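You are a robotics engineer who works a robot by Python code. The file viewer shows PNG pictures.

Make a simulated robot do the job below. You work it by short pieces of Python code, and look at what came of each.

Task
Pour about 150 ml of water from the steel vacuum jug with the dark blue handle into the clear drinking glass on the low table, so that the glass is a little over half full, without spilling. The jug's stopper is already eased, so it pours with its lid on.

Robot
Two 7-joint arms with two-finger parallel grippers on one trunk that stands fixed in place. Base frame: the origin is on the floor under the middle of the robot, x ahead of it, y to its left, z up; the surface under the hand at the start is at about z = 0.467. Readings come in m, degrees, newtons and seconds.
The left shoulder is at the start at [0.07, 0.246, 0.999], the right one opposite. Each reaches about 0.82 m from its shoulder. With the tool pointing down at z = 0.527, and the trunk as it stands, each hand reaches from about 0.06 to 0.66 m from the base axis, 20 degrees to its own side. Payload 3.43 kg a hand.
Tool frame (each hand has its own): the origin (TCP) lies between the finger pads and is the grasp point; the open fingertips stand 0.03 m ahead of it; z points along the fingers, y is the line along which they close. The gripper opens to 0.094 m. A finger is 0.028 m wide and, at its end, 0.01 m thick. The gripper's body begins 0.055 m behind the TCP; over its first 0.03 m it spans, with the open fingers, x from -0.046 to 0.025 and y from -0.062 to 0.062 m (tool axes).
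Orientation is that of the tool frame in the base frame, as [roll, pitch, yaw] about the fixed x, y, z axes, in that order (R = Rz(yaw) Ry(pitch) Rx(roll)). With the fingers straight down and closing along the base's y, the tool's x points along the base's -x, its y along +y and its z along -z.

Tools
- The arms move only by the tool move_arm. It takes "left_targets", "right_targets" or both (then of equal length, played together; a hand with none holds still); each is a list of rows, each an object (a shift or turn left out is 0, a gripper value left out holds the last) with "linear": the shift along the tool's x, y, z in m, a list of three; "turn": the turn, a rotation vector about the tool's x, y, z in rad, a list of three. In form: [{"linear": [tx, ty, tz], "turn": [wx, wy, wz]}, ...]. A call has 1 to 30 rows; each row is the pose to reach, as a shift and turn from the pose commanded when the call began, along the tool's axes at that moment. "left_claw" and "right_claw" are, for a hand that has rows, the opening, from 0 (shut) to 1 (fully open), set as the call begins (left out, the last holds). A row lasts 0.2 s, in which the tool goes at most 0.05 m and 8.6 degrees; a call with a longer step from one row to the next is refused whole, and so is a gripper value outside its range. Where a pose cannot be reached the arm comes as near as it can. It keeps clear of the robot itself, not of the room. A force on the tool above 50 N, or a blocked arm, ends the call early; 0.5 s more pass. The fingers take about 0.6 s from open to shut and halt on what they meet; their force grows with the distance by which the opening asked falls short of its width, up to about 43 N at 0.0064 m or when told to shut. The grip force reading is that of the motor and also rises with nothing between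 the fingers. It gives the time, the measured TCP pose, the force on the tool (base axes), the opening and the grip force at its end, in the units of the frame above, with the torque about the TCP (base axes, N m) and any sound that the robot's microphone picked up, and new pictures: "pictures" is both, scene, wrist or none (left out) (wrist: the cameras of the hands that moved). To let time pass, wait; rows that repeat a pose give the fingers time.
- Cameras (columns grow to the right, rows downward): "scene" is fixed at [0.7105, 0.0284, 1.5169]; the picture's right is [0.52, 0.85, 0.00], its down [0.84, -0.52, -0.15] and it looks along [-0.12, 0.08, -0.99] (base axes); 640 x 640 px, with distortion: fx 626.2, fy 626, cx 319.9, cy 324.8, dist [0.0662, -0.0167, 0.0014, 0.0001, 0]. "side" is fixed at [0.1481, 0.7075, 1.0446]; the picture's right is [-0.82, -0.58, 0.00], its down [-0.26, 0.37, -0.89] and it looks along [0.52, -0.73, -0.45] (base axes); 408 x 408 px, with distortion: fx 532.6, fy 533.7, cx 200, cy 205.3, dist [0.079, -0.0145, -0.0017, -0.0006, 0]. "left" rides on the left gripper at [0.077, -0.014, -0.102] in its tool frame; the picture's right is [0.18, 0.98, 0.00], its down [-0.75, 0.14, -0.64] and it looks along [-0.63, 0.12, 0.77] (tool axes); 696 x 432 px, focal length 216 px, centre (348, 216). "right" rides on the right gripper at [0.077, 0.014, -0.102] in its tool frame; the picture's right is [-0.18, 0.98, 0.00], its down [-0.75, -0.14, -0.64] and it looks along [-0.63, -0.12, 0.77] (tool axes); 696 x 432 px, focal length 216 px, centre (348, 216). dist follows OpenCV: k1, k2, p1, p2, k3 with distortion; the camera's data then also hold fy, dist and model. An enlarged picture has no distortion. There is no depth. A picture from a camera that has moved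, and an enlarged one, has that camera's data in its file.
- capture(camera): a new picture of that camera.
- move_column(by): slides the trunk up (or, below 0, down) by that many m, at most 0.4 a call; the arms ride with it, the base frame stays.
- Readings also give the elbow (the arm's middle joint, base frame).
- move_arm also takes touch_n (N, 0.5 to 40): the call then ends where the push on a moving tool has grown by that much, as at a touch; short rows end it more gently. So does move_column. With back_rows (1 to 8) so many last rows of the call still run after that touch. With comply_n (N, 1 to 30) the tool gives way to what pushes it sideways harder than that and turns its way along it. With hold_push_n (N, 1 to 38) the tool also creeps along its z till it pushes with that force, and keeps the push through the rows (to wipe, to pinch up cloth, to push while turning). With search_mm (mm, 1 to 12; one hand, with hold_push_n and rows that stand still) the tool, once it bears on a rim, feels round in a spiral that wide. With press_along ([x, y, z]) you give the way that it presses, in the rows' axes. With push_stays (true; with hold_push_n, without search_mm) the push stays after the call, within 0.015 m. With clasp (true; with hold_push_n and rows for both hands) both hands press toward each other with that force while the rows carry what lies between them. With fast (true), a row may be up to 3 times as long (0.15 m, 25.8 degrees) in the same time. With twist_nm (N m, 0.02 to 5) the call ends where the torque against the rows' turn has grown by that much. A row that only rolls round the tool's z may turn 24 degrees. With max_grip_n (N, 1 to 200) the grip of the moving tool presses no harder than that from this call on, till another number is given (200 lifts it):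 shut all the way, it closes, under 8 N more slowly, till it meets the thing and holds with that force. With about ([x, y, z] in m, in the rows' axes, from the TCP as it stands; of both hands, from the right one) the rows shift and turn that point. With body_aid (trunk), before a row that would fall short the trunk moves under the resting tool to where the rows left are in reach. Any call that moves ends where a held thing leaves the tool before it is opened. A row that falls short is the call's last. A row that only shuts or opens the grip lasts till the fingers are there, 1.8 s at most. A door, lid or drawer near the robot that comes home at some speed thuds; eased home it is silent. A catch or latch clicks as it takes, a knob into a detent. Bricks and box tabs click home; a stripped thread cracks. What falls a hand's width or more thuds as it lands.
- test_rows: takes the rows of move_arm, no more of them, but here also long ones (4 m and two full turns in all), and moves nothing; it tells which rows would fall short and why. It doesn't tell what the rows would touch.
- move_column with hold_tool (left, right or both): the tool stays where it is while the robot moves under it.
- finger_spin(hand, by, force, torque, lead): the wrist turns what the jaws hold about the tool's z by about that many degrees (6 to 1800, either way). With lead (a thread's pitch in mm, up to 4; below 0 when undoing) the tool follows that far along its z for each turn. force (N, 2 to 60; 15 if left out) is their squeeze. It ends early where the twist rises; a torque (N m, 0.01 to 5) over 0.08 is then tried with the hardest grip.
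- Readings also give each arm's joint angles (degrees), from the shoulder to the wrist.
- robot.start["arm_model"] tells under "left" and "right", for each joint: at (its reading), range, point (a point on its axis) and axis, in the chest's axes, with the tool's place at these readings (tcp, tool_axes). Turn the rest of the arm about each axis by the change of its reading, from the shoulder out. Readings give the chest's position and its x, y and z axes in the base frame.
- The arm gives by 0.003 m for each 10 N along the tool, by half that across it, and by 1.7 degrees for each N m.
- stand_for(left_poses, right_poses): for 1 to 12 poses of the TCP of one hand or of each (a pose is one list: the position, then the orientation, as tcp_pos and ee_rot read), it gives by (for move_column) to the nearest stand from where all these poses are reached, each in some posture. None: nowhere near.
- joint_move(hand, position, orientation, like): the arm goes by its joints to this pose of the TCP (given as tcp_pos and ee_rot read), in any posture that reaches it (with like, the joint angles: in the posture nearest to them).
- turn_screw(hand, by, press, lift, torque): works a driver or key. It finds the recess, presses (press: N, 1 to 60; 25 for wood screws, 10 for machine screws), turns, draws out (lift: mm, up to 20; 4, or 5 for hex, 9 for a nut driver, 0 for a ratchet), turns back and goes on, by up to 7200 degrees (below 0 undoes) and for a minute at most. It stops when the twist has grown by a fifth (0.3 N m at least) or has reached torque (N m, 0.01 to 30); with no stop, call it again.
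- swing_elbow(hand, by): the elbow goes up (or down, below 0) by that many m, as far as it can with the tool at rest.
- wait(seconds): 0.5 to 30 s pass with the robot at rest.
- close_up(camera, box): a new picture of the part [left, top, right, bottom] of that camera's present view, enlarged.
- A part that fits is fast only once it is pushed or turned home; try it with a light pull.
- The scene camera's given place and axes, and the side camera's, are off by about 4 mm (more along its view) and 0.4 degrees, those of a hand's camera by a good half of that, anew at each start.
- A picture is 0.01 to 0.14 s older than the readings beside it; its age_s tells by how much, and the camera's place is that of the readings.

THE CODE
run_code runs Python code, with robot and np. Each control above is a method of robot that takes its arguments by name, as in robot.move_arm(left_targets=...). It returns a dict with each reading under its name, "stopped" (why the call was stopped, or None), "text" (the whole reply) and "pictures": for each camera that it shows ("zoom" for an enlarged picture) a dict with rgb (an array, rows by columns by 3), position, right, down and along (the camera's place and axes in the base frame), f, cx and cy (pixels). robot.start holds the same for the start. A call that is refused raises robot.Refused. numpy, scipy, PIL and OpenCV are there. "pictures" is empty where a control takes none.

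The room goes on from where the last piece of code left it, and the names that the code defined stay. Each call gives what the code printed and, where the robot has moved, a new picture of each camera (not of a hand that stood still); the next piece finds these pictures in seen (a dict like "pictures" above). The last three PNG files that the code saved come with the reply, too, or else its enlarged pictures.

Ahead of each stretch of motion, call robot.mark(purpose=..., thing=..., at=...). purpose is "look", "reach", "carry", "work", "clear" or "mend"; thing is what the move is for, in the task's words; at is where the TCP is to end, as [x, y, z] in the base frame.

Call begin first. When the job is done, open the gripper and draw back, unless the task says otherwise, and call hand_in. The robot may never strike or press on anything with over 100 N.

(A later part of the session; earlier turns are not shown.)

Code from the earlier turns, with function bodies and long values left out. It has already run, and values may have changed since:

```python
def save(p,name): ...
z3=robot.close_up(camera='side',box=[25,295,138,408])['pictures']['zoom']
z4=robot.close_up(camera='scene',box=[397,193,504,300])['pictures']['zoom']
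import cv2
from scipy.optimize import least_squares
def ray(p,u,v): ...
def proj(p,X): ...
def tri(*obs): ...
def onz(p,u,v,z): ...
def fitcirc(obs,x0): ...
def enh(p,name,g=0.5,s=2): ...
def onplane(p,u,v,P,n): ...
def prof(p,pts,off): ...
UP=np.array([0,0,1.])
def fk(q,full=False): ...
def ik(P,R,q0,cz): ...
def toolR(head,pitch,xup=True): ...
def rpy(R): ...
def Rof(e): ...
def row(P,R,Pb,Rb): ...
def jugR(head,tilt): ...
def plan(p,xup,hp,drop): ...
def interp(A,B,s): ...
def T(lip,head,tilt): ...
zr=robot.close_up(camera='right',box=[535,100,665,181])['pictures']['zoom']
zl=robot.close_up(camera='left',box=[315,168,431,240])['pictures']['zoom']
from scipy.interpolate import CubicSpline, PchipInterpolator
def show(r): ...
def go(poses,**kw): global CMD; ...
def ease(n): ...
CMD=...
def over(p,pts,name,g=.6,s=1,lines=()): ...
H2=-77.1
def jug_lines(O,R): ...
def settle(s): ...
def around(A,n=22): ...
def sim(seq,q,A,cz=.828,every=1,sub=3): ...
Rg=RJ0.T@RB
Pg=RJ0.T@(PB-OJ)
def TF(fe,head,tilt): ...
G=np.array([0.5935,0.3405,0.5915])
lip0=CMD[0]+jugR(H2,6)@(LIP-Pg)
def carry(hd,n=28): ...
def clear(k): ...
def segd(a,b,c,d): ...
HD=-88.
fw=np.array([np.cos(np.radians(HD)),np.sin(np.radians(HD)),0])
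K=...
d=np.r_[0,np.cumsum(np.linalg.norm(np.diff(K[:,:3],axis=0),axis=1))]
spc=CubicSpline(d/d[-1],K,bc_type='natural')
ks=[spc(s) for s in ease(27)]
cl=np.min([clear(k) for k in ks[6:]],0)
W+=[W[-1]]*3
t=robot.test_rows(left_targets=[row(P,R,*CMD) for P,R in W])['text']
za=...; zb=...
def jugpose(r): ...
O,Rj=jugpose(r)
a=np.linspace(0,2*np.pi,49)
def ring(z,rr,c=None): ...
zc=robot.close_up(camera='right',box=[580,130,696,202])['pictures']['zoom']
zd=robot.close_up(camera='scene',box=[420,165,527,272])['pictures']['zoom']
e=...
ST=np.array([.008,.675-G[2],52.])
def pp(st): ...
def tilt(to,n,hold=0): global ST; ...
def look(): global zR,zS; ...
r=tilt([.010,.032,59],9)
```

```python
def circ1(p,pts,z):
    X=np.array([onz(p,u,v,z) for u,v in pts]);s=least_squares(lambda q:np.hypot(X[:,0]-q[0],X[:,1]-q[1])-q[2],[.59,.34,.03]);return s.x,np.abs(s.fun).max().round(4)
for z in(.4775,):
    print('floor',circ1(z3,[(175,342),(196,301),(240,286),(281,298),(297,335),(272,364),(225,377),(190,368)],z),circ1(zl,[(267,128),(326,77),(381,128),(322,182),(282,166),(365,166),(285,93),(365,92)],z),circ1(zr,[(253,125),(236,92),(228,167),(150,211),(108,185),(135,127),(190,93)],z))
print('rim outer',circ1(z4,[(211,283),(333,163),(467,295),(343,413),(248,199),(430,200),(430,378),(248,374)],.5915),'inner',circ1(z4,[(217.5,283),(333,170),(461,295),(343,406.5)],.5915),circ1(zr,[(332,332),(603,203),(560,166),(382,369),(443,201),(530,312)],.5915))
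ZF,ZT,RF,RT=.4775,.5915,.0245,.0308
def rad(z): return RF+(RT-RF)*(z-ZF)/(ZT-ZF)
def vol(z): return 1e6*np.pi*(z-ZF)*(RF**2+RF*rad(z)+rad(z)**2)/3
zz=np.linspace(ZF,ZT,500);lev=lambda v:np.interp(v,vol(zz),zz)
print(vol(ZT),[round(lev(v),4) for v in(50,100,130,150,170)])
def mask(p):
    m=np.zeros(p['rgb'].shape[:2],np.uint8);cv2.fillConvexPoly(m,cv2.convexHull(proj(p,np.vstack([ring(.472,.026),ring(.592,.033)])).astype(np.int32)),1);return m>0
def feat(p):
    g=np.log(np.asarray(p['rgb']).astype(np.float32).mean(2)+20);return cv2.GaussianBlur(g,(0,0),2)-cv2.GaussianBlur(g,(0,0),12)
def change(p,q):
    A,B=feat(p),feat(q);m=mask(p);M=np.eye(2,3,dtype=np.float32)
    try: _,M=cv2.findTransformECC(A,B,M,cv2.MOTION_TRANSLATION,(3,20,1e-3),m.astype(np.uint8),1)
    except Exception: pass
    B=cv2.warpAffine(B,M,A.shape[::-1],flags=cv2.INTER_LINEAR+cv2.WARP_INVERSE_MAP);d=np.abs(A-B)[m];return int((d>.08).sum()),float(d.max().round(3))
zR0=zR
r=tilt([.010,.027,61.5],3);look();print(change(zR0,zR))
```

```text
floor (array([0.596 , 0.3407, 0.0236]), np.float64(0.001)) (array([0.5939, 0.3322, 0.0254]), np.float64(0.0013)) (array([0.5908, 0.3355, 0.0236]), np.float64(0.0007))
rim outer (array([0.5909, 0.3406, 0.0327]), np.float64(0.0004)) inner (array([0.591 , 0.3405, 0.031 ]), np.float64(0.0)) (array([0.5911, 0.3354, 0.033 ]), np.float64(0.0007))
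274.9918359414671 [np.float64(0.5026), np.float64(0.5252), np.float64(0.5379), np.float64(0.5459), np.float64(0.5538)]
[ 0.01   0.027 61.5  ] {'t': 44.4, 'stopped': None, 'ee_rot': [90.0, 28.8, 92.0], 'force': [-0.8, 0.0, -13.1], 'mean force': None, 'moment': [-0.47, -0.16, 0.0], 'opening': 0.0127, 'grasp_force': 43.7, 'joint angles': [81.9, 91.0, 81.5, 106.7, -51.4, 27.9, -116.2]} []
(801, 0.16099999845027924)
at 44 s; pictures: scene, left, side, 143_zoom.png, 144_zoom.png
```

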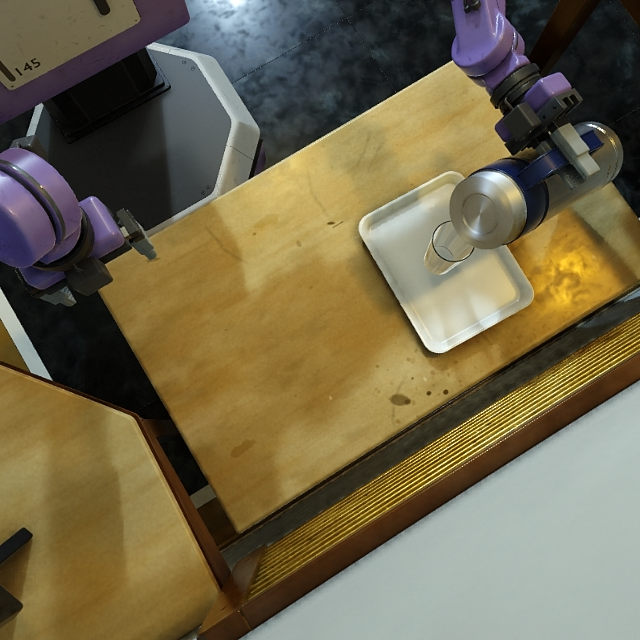

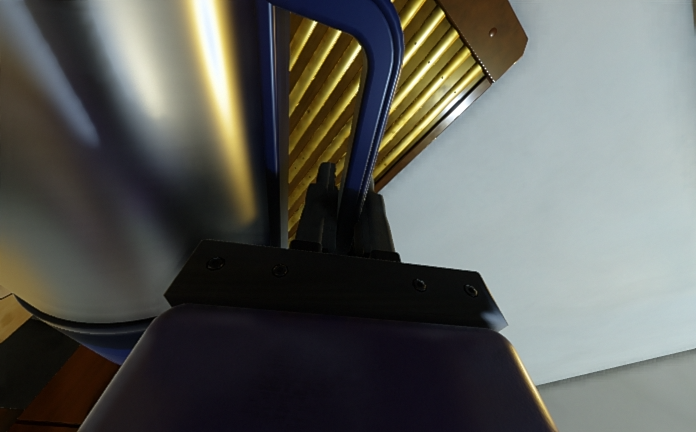

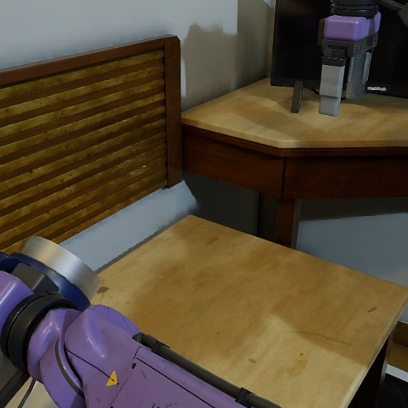

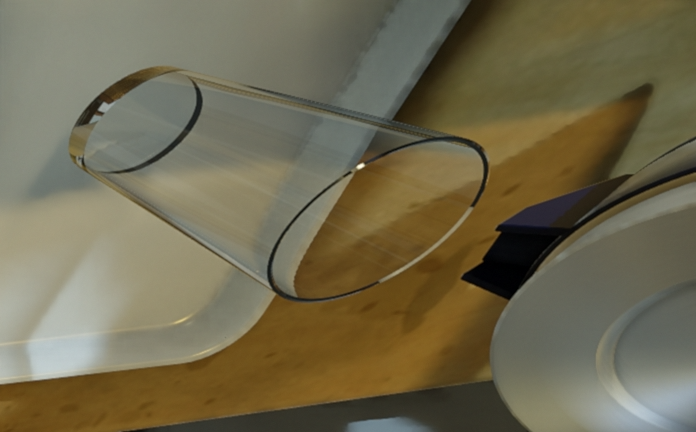

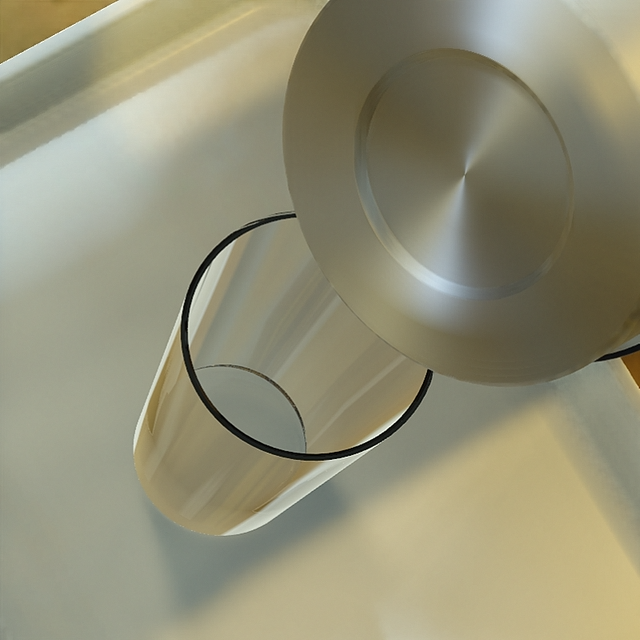

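```python
def mask(p):
    m=np.zeros(p['rgb'].shape[:2],np.uint8);cv2.fillConvexPoly(m,cv2.convexHull(proj(p,np.vstack([ring(.474,.024),ring(.53,.027)])).astype(np.int32)),1);return m>0
base=change(zR0,zR);print(base)
for i in range(5):
    prev=zR;r=tilt([.010,max(.020,ST[1]-.003),ST[2]+2],2)
    zR=robot.close_up(camera='right',box=[536,100,696,199])['pictures']['zoom'];ch=change(prev,zR);print(ch)
    if ch[0]>base[0]*1.5+25 or r['stopped']: break
zS=robot.close_up(camera='scene',box=[402,185,509,292])['pictures']['zoom']
```

```text
(0, 0.04800000041723251)
[ 0.01   0.024 63.5  ] {'t': 45.4, 'stopped': None, 'ee_rot': [90.2, 26.6, 92.1], 'force': [0.3, -0.2, -13.3], 'mean force': None, 'moment': [-0.53, -0.22, 0.02], 'opening': 0.0127, 'grasp_force': 43.2, 'joint angles': [82.1, 90.9, 81.6, 107.5, -49.3, 28.4, -120.7]} []
(7, 0.10400000214576721)
[ 0.01   0.021 65.5  ] {'t': 46.2, 'stopped': None, 'ee_rot': [90.2, 24.8, 92.1], 'force': [0.6, -0.6, -13.2], 'mean force': None, 'moment': [-0.49, -0.17, 0.01], 'opening': 0.0127, 'grasp_force': 43.2, 'joint angles': [82.2, 90.7, 81.7, 108.0, -48.1, 28.8, -124.2]} []
(0, 0.052000001072883606)
[ 0.01  0.02 67.5 ] {'t': 47.0, 'stopped': None, 'ee_rot': [90.1, 22.7, 91.8], 'force': [-0.1, -0.5, -13.8], 'mean force': None, 'moment': [-0.51, -0.21, 0.0], 'opening': 0.0127, 'grasp_force': 43.2, 'joint angles': [82.6, 90.8, 81.9, 108.8, -46.9, 28.9, -127.6]} []
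(9, 0.09300000220537186)
[ 0.01  0.02 69.5 ] {'t': 48.8, 'stopped': None, 'ee_rot': [90.1, 20.9, 91.9], 'force': [-0.4, 0.3, -13.4], 'mean force': None, 'moment': [-0.62, -0.21, 0.02], 'opening': 0.0127, 'grasp_force': 43.1, 'joint angles': [82.9, 90.7, 82.2, 109.5, -44.3, 29.2, -132.1]} []
(0, 0.052000001072883606)
[ 0.01  0.02 71.5 ] {'t': 49.7, 'stopped': None, 'ee_rot': [90.2, 18.8, 91.8], 'force': [0.0, 0.1, -12.8], 'mean force': None, 'moment': [-0.63, -0.21, -0.02], 'opening': 0.0127, 'grasp_force': 43.3, 'joint angles': [83.3, 90.5, 82.4, 110.1, -42.4, 29.6, -136.2]} []
(0, 0.05999999865889549)
at 50 s; pictures: scene, left, side, 153_zoom.png, 155_zoom.png, 156_zoom.png
```

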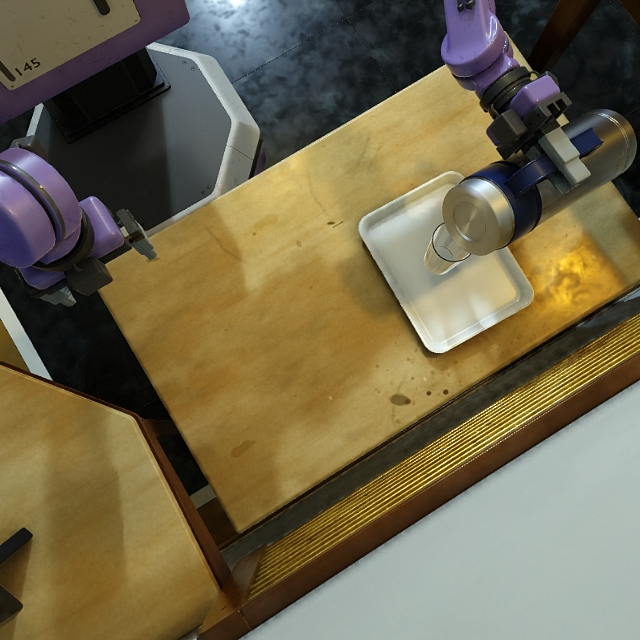

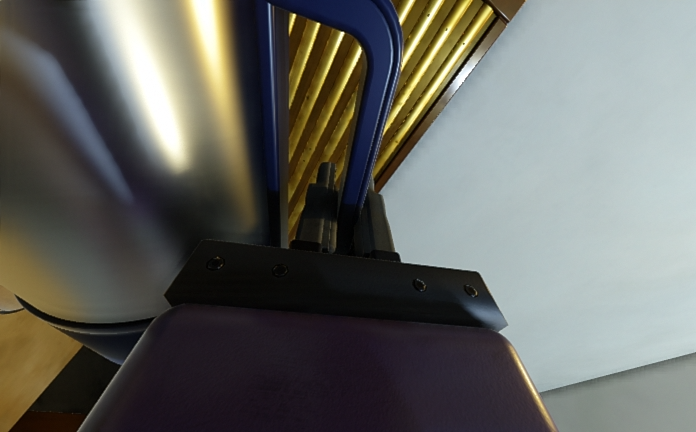

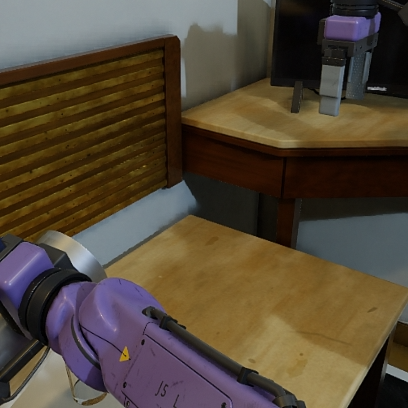

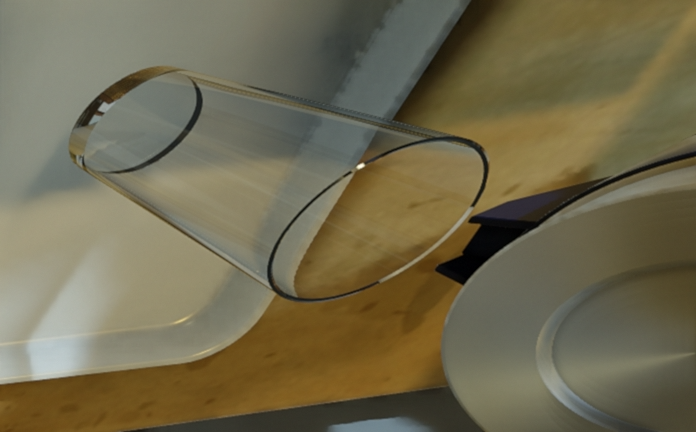

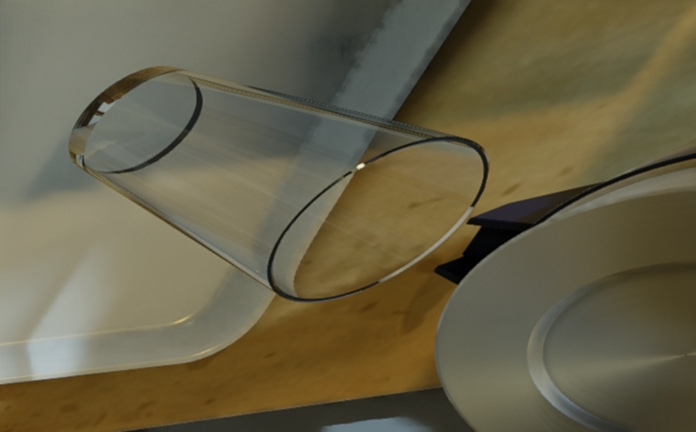

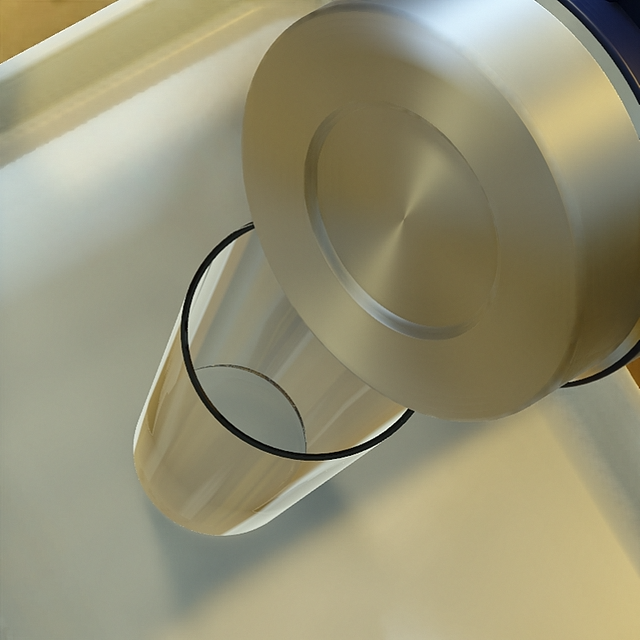

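```python
zRdry=zR
for i in range(5):
    prev=zR
    if i==0:
        zR=robot.close_up(camera='right',box=[536,100,696,199])['pictures']['zoom'];ch=change(prev,zR);print(ch)
        if ch[0]>25: break
    r=tilt([.010,.020,ST[2]+1.5],2)
    zR=robot.close_up(camera='right',box=[536,100,696,199])['pictures']['zoom'];ch=change(prev,zR);print(ch)
    if ch[0]>25 or r['stopped']: break
zS=robot.close_up(camera='scene',box=[402,185,509,292])['pictures']['zoom']
```

```text
(0, 0.008999999612569809)
[ 0.01  0.02 73.  ] {'t': 50.7, 'stopped': None, 'ee_rot': [90.2, 17.3, 91.9], 'force': [-0.2, -0.6, -13.6], 'mean force': None, 'moment': [-0.65, -0.2, -0.02], 'opening': 0.0127, 'grasp_force': 43.3, 'joint angles': [83.5, 90.5, 82.5, 110.6, -41.1, 29.9, -139.3]} []
(0, 0.057999998331069946)
[ 0.01  0.02 74.5 ] {'t': 51.6, 'stopped': None, 'ee_rot': [90.2, 16.1, 91.7], 'force': [0.7, 0.1, -13.3], 'mean force': None, 'moment': [-0.71, -0.17, 0.01], 'opening': 0.0127, 'grasp_force': 43.0, 'joint angles': [83.7, 90.5, 82.7, 111.2, -39.8, 30.2, -142.0]} []
(0, 0.05299999937415123)
[ 0.01  0.02 76.  ] {'t': 52.4, 'stopped': None, 'ee_rot': [90.0, 14.1, 91.9], 'force': [0.6, 0.0, -12.8], 'mean force': None, 'moment': [-0.7, -0.22, 0.01], 'opening': 0.0127, 'grasp_force': 43.1, 'joint angles': [84.0, 90.3, 82.8, 111.7, -38.4, 30.9, -145.7]} []
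(1349, 0.5799999833106995)
at 54 s; pictures: scene, left, side, 162_zoom.png, 164_zoom.png, 165_zoom.png
```

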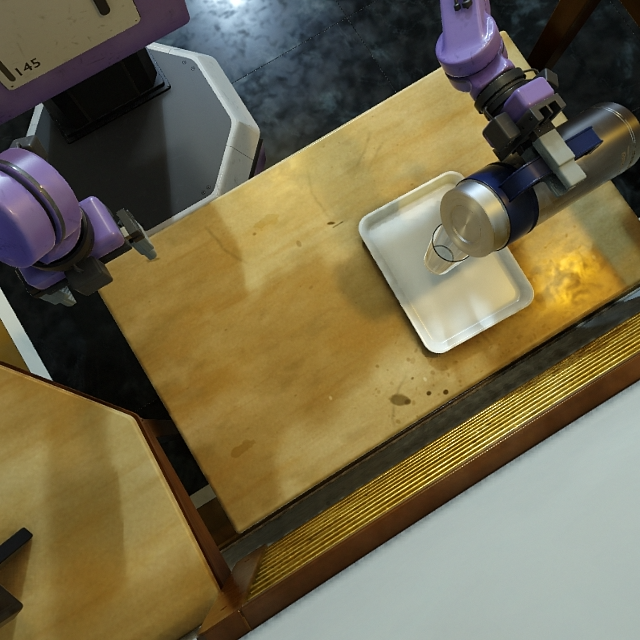

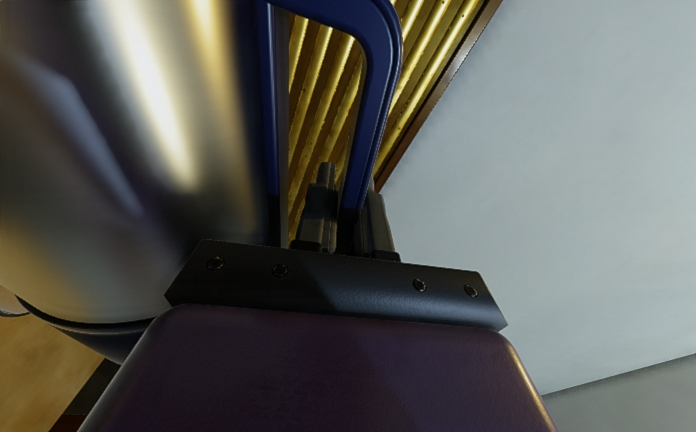

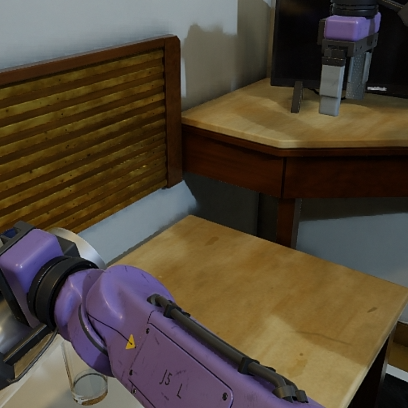

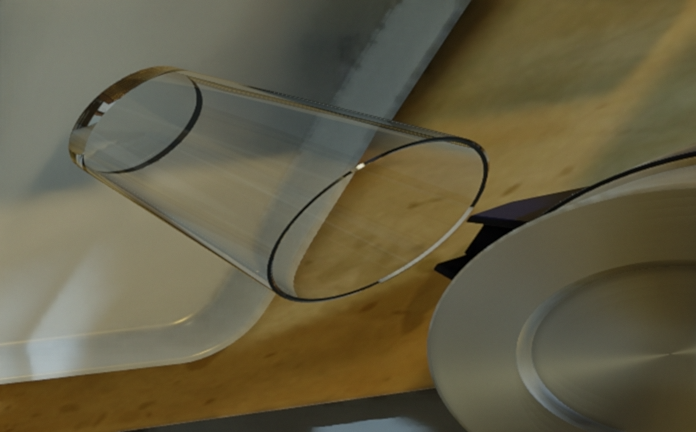

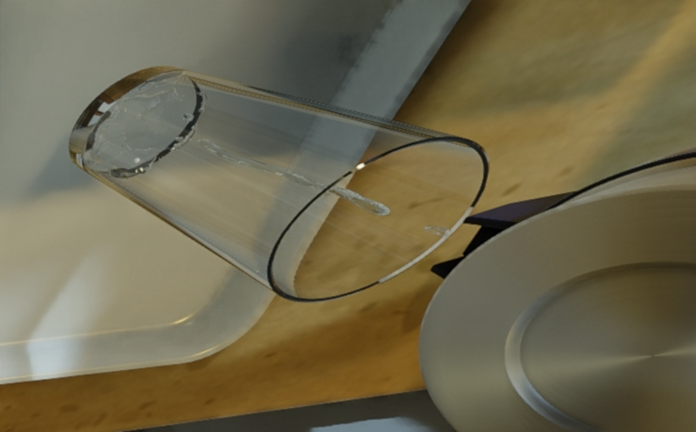

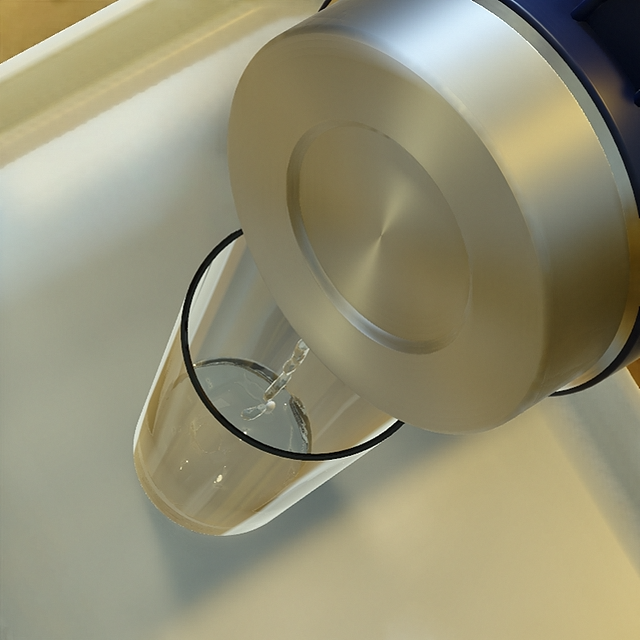

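```python
r=tilt([.010,.020,77.0],2)
zR=robot.close_up(camera='right',box=[536,100,696,199])['pictures']['zoom']
zD=robot.close_up(camera='side',box=[25,295,138,408])['pictures']['zoom']
GR=np.array([.5918,.3405]);GD=np.array([.5948,.342])
def levels(p,c,name,s=2):
    im=((np.asarray(p['rgb'])/255.)**.7*255).astype(np.uint8);im=cv2.resize(im,None,fx=s,fy=s,interpolation=cv2.INTER_LINEAR)
    az=np.arctan2(c[1]-p['position'][1],c[0]-p['position'][0])
    for v in (0,25,50,75,100,125,150,175):
        z=lev(v)
        for a0,col in((az,(0,255,0)),(az+np.pi,(255,0,0))):
            aa=a0+np.linspace(-.12,.12,5);uv=proj(p,np.stack([c[0]+rad(z)*np.cos(aa),c[1]+rad(z)*np.sin(aa),z+0*aa],1))*s
            cv2.polylines(im,[uv.round().astype(np.int32)],False,col,1);cv2.putText(im,str(v),tuple(int(x) for x in uv[-1]+[2,0]),0,.35,col,1)
    cv2.imwrite(name,im[:,:,::-1],[cv2.IMWRITE_PNG_COMPRESSION,1])
levels(zR,GR,'a.png');levels(zD,GD,'b.png')
```

```text
[ 0.01  0.02 77.  ] {'t': 55.4, 'stopped': None, 'ee_rot': [90.2, 13.1, 92.0], 'force': [0.4, -0.4, -12.8], 'mean force': None, 'moment': [-0.68, -0.18, 0.0], 'opening': 0.0127, 'grasp_force': 42.9, 'joint angles': [84.2, 90.3, 83.0, 112.2, -36.7, 31.0, -148.3]} []
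at 57 s; pictures: scene, side, a.png, b.png
```

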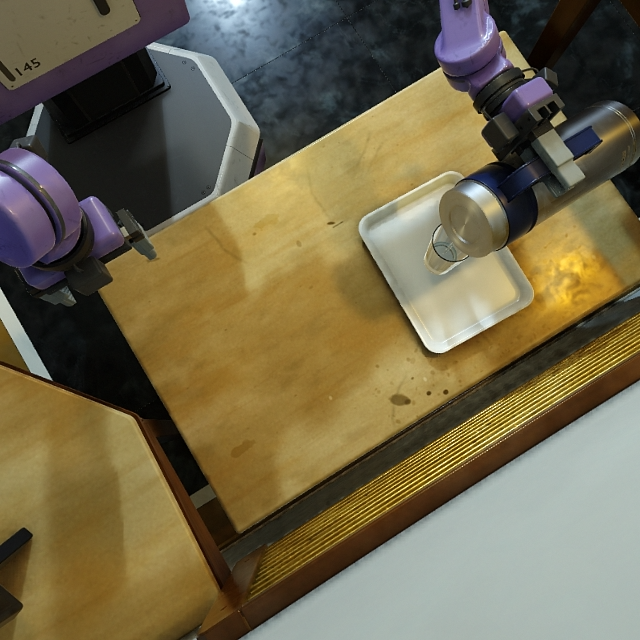

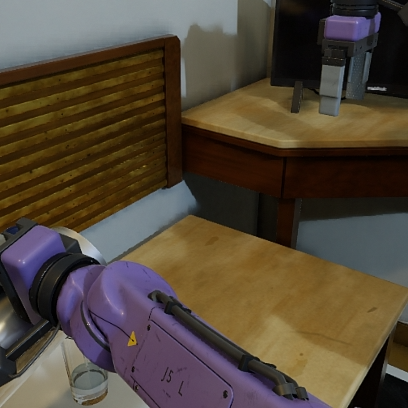

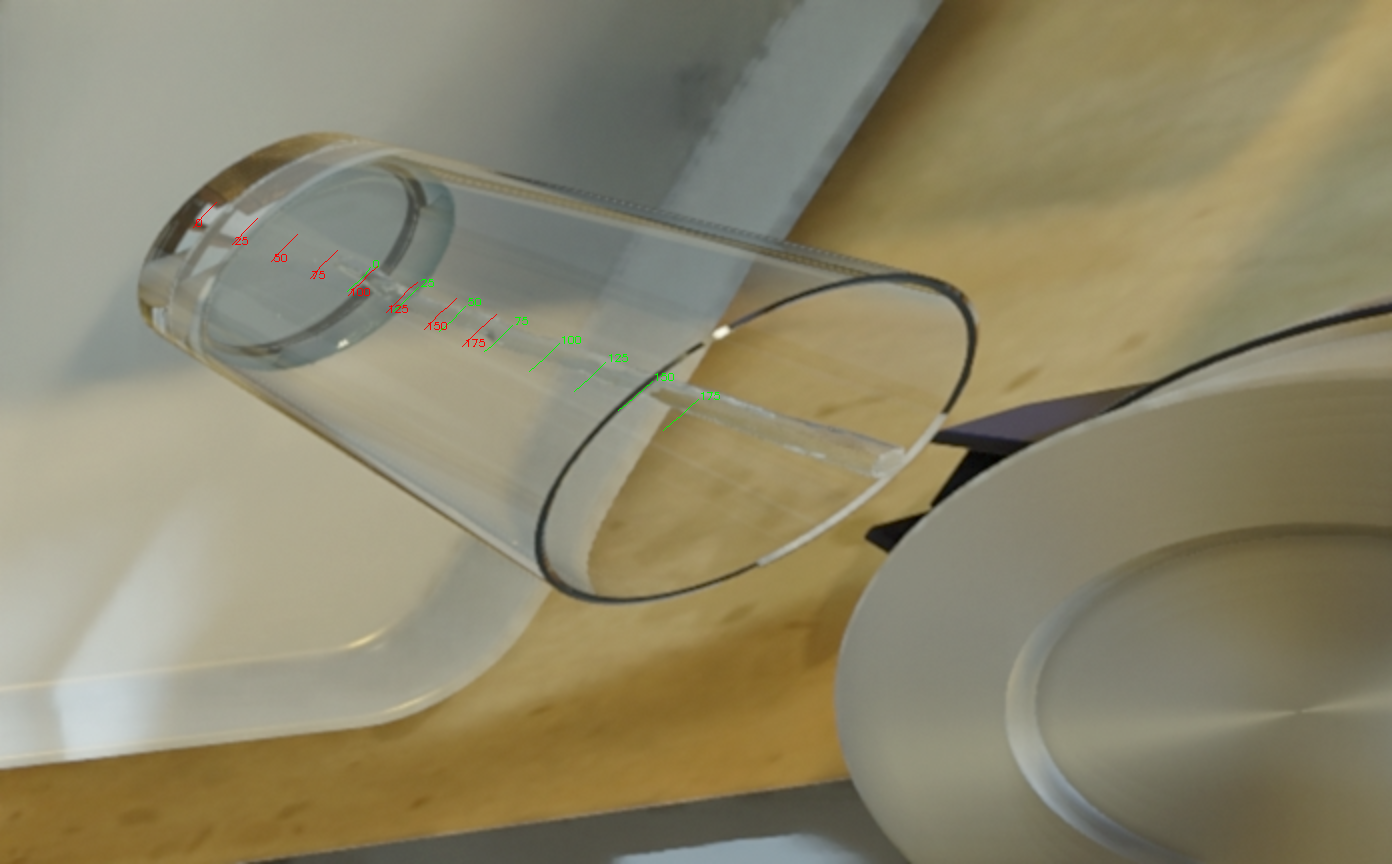

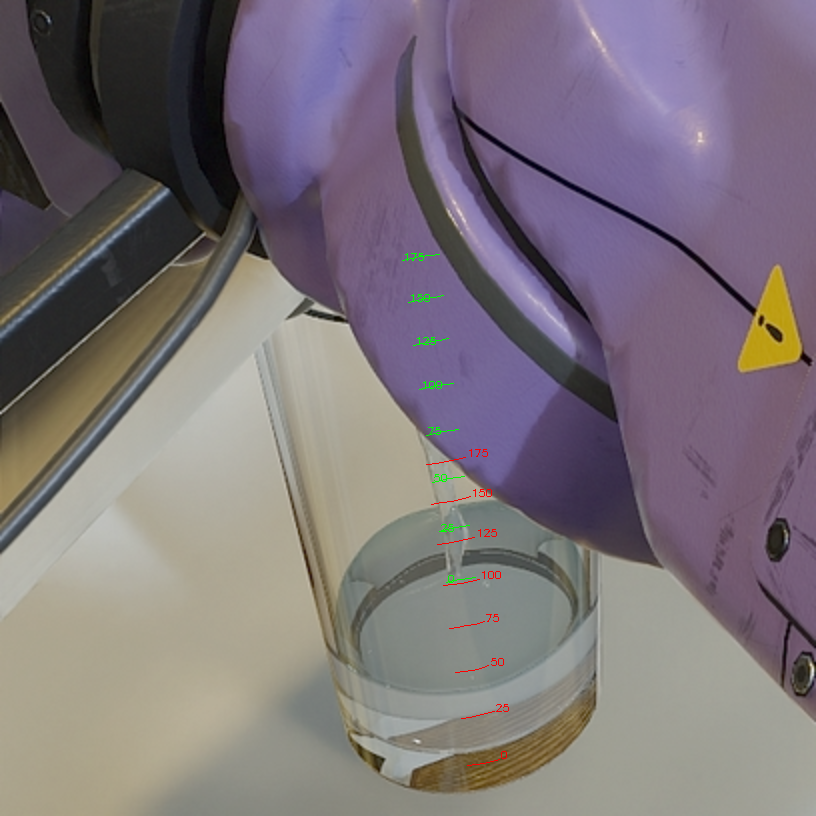

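```python
r=tilt([.010,.020,78.0],2)
zR=robot.close_up(camera='right',box=[536,100,696,199])['pictures']['zoom']
zD=robot.close_up(camera='side',box=[25,295,138,408])['pictures']['zoom']
GD=np.array([.5962,.3408])
levels(zR,GR,'a.png');levels(zD,GD,'b.png')
```

```text
[ 0.01  0.02 78.  ] {'t': 58.4, 'stopped': None, 'ee_rot': [90.2, 12.1, 92.0], 'force': [-0.2, -0.2, -12.1], 'mean force': None, 'moment': [-0.7, -0.2, 0.0], 'opening': 0.0127, 'grasp_force': 43.5, 'joint angles': [84.3, 90.3, 83.0, 112.6, -36.6, 31.6, -149.8]} []
at 60 s; pictures: scene, side, a.png, b.png
```

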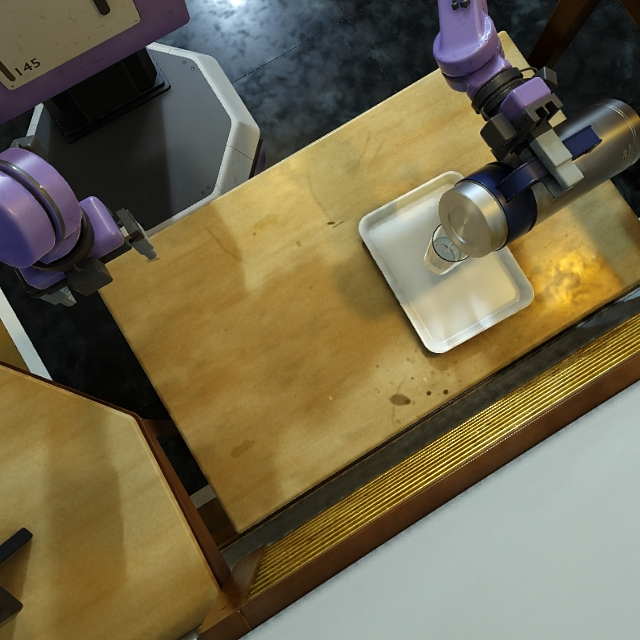

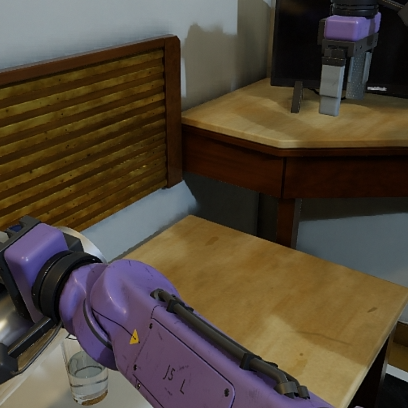

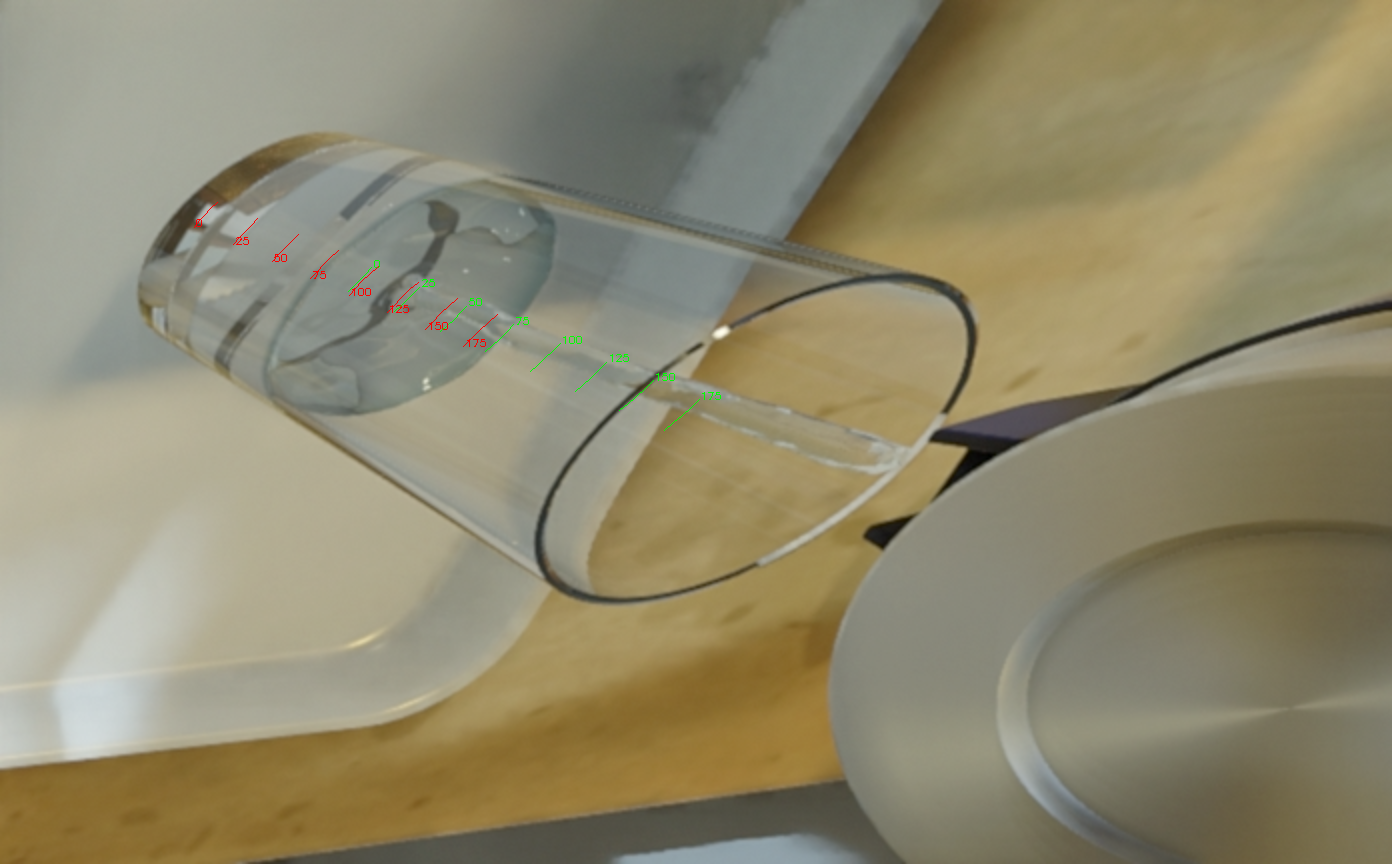

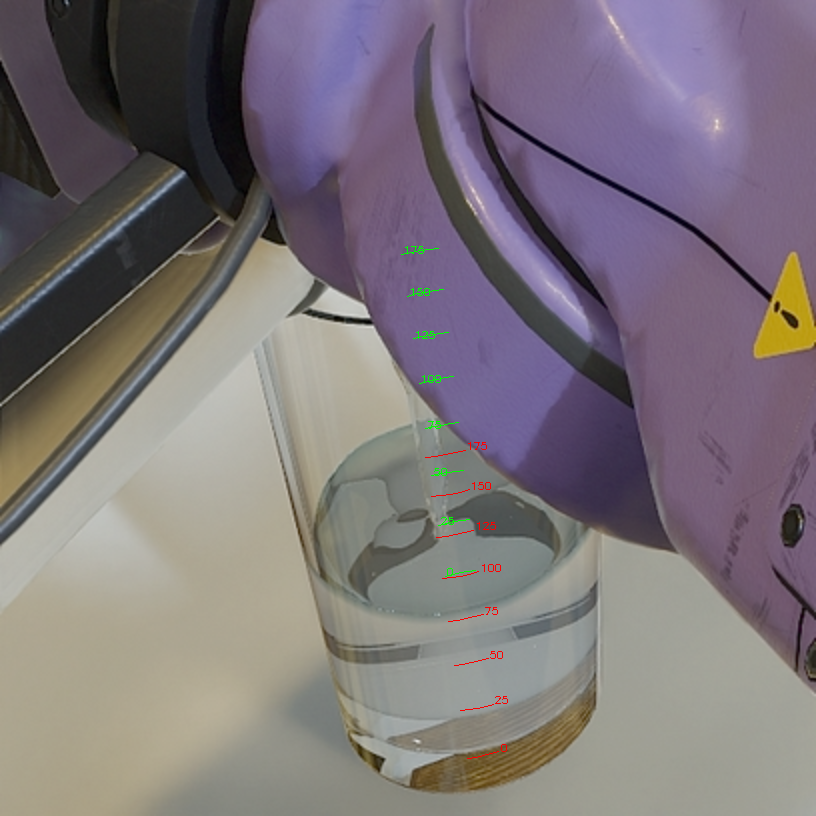

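```python
r=tilt([.010,.020,78.7],2)
zR=robot.close_up(camera='right',box=[536,100,696,199])['pictures']['zoom']
zD=robot.close_up(camera='side',box=[25,295,138,408])['pictures']['zoom']
levels(zR,GR,'a.png');levels(zD,GD,'b.png')
```

```text
[ 0.01  0.02 78.7 ] {'t': 61.6, 'stopped': None, 'ee_rot': [90.2, 11.3, 91.9], 'force': [-0.3, -0.2, -12.5], 'mean force': None, 'moment': [-0.67, -0.18, 0.0], 'opening': 0.0127, 'grasp_force': 43.1, 'joint angles': [84.6, 90.2, 83.1, 112.8, -35.8, 31.6, -151.2]} []
at 63 s; pictures: scene, side, a.png, b.png
```

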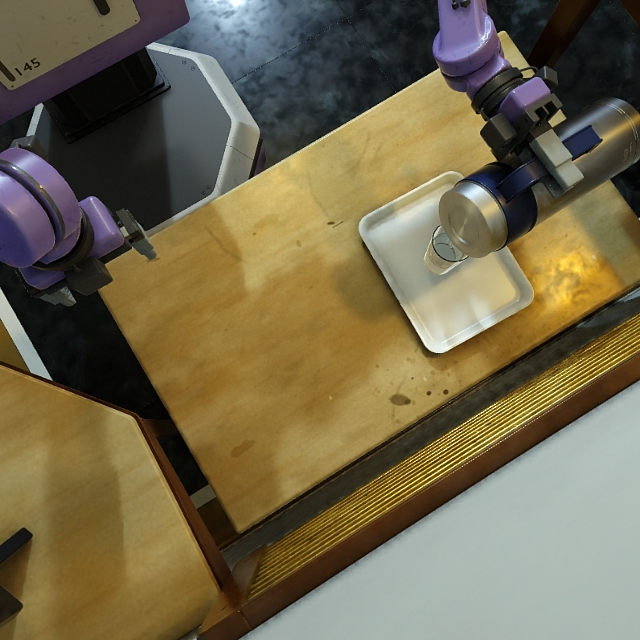

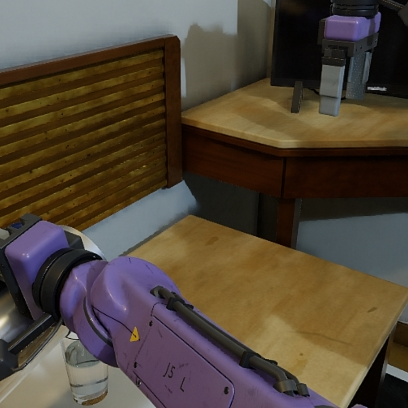

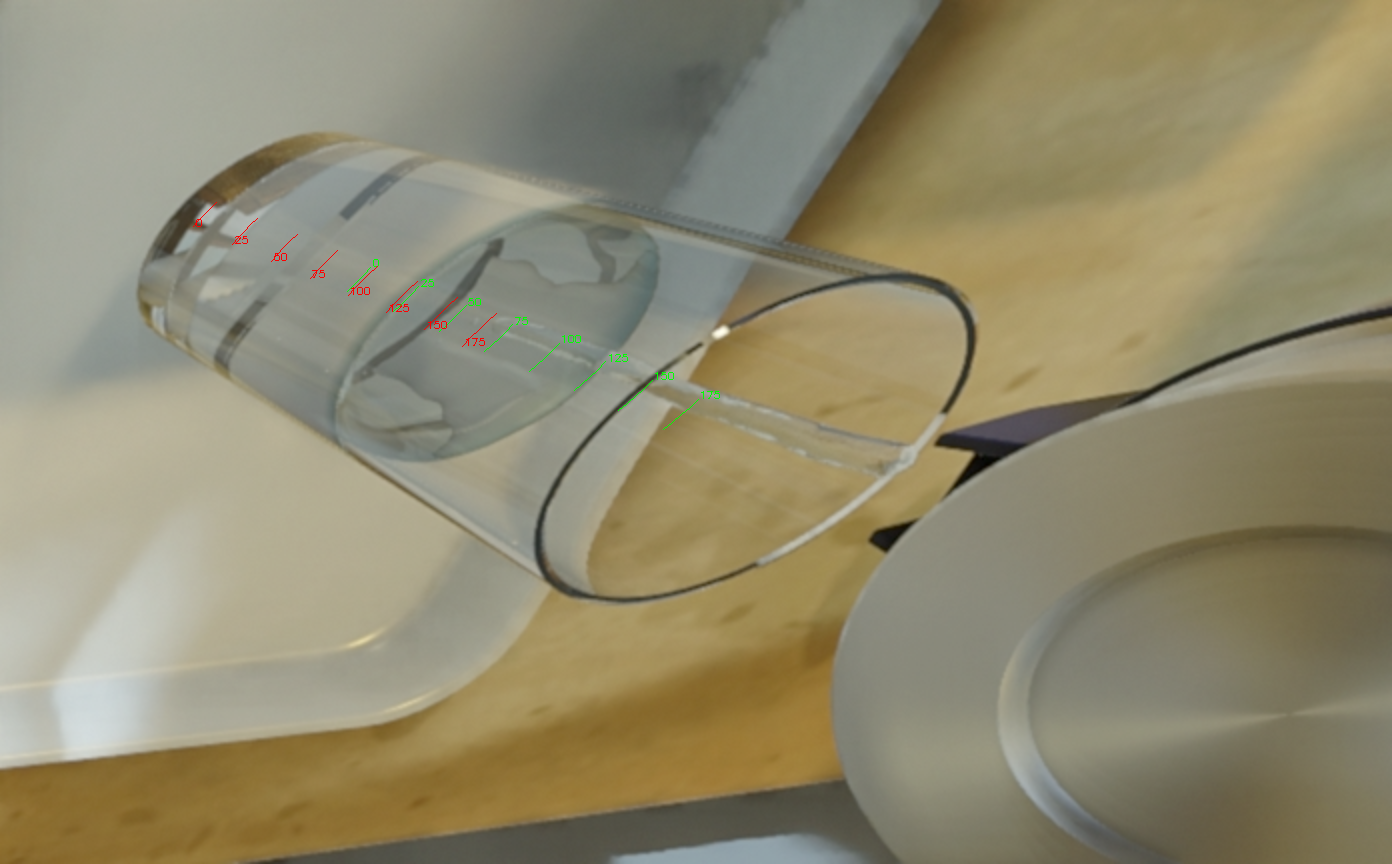

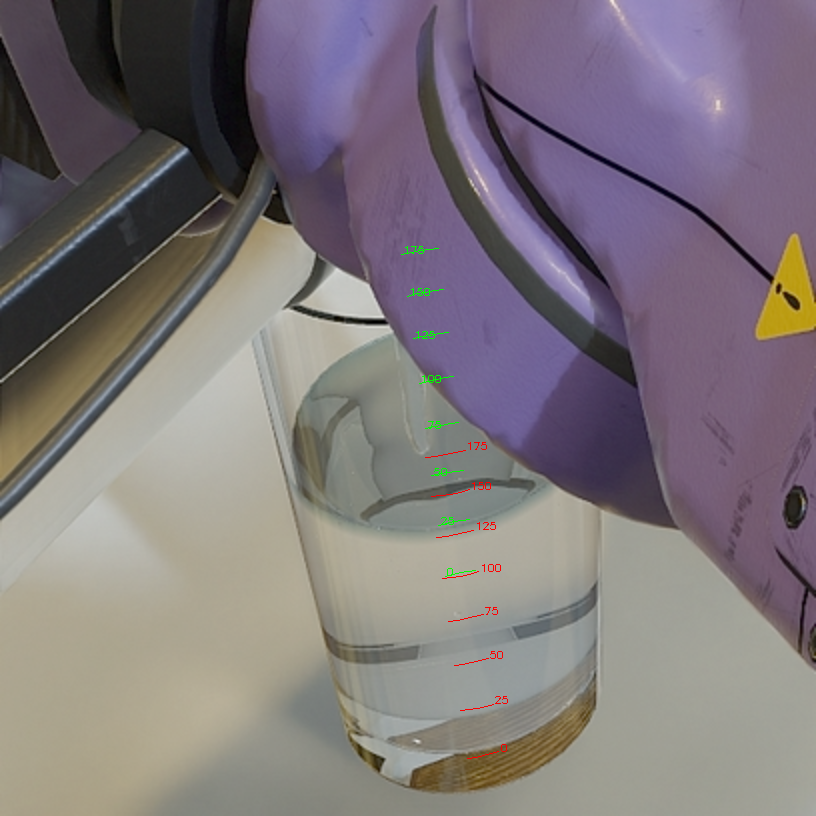

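```python
W=[pp([.010,h,t]) for h,t in((.020,76.7),(.0205,74),(.021,71.3),(.022,69.2),(.023,68))]
robot.mark(purpose='work',thing='water from the steel vacuum jug into the clear drinking glass',at=[float(v) for v in W[-1][0]])
r=go(W,left_claw=0.0);ST=np.array([.010,.023,68]);show(r)
zR=robot.close_up(camera='right',box=[536,100,696,199])['pictures']['zoom']
zD=robot.close_up(camera='side',box=[25,295,138,408])['pictures']['zoom']
levels(zR,GR,'a.png');levels(zD,GD,'b.png')
```

```text
{'stopped': None, 't': 65.8, 'left_tcp_pos': [0.6006, 0.4665, 0.7368], 'left_ee_rot': [90.1, 22.0, 92.1], 'left_force': [-1.1, 0.0, -12.5], 'left_moment': [-0.51, -0.18, 0.02], 'left_opening': 0.0126, 'left_grasp_force': 42.7, 'left_joint angles': [83.9, 90.9, 81.0, 109.1, -45.2, 29.0, -129.9], 'left_elbow': [0.0946, 0.5358, 0.8224], "left joints allow a turn about the tool's z of": [40.0, -300.0], 'chest position': [0.0011, 0.0004, 0.8304]}
at 66 s; pictures: scene, left, side, a.png, b.png
```

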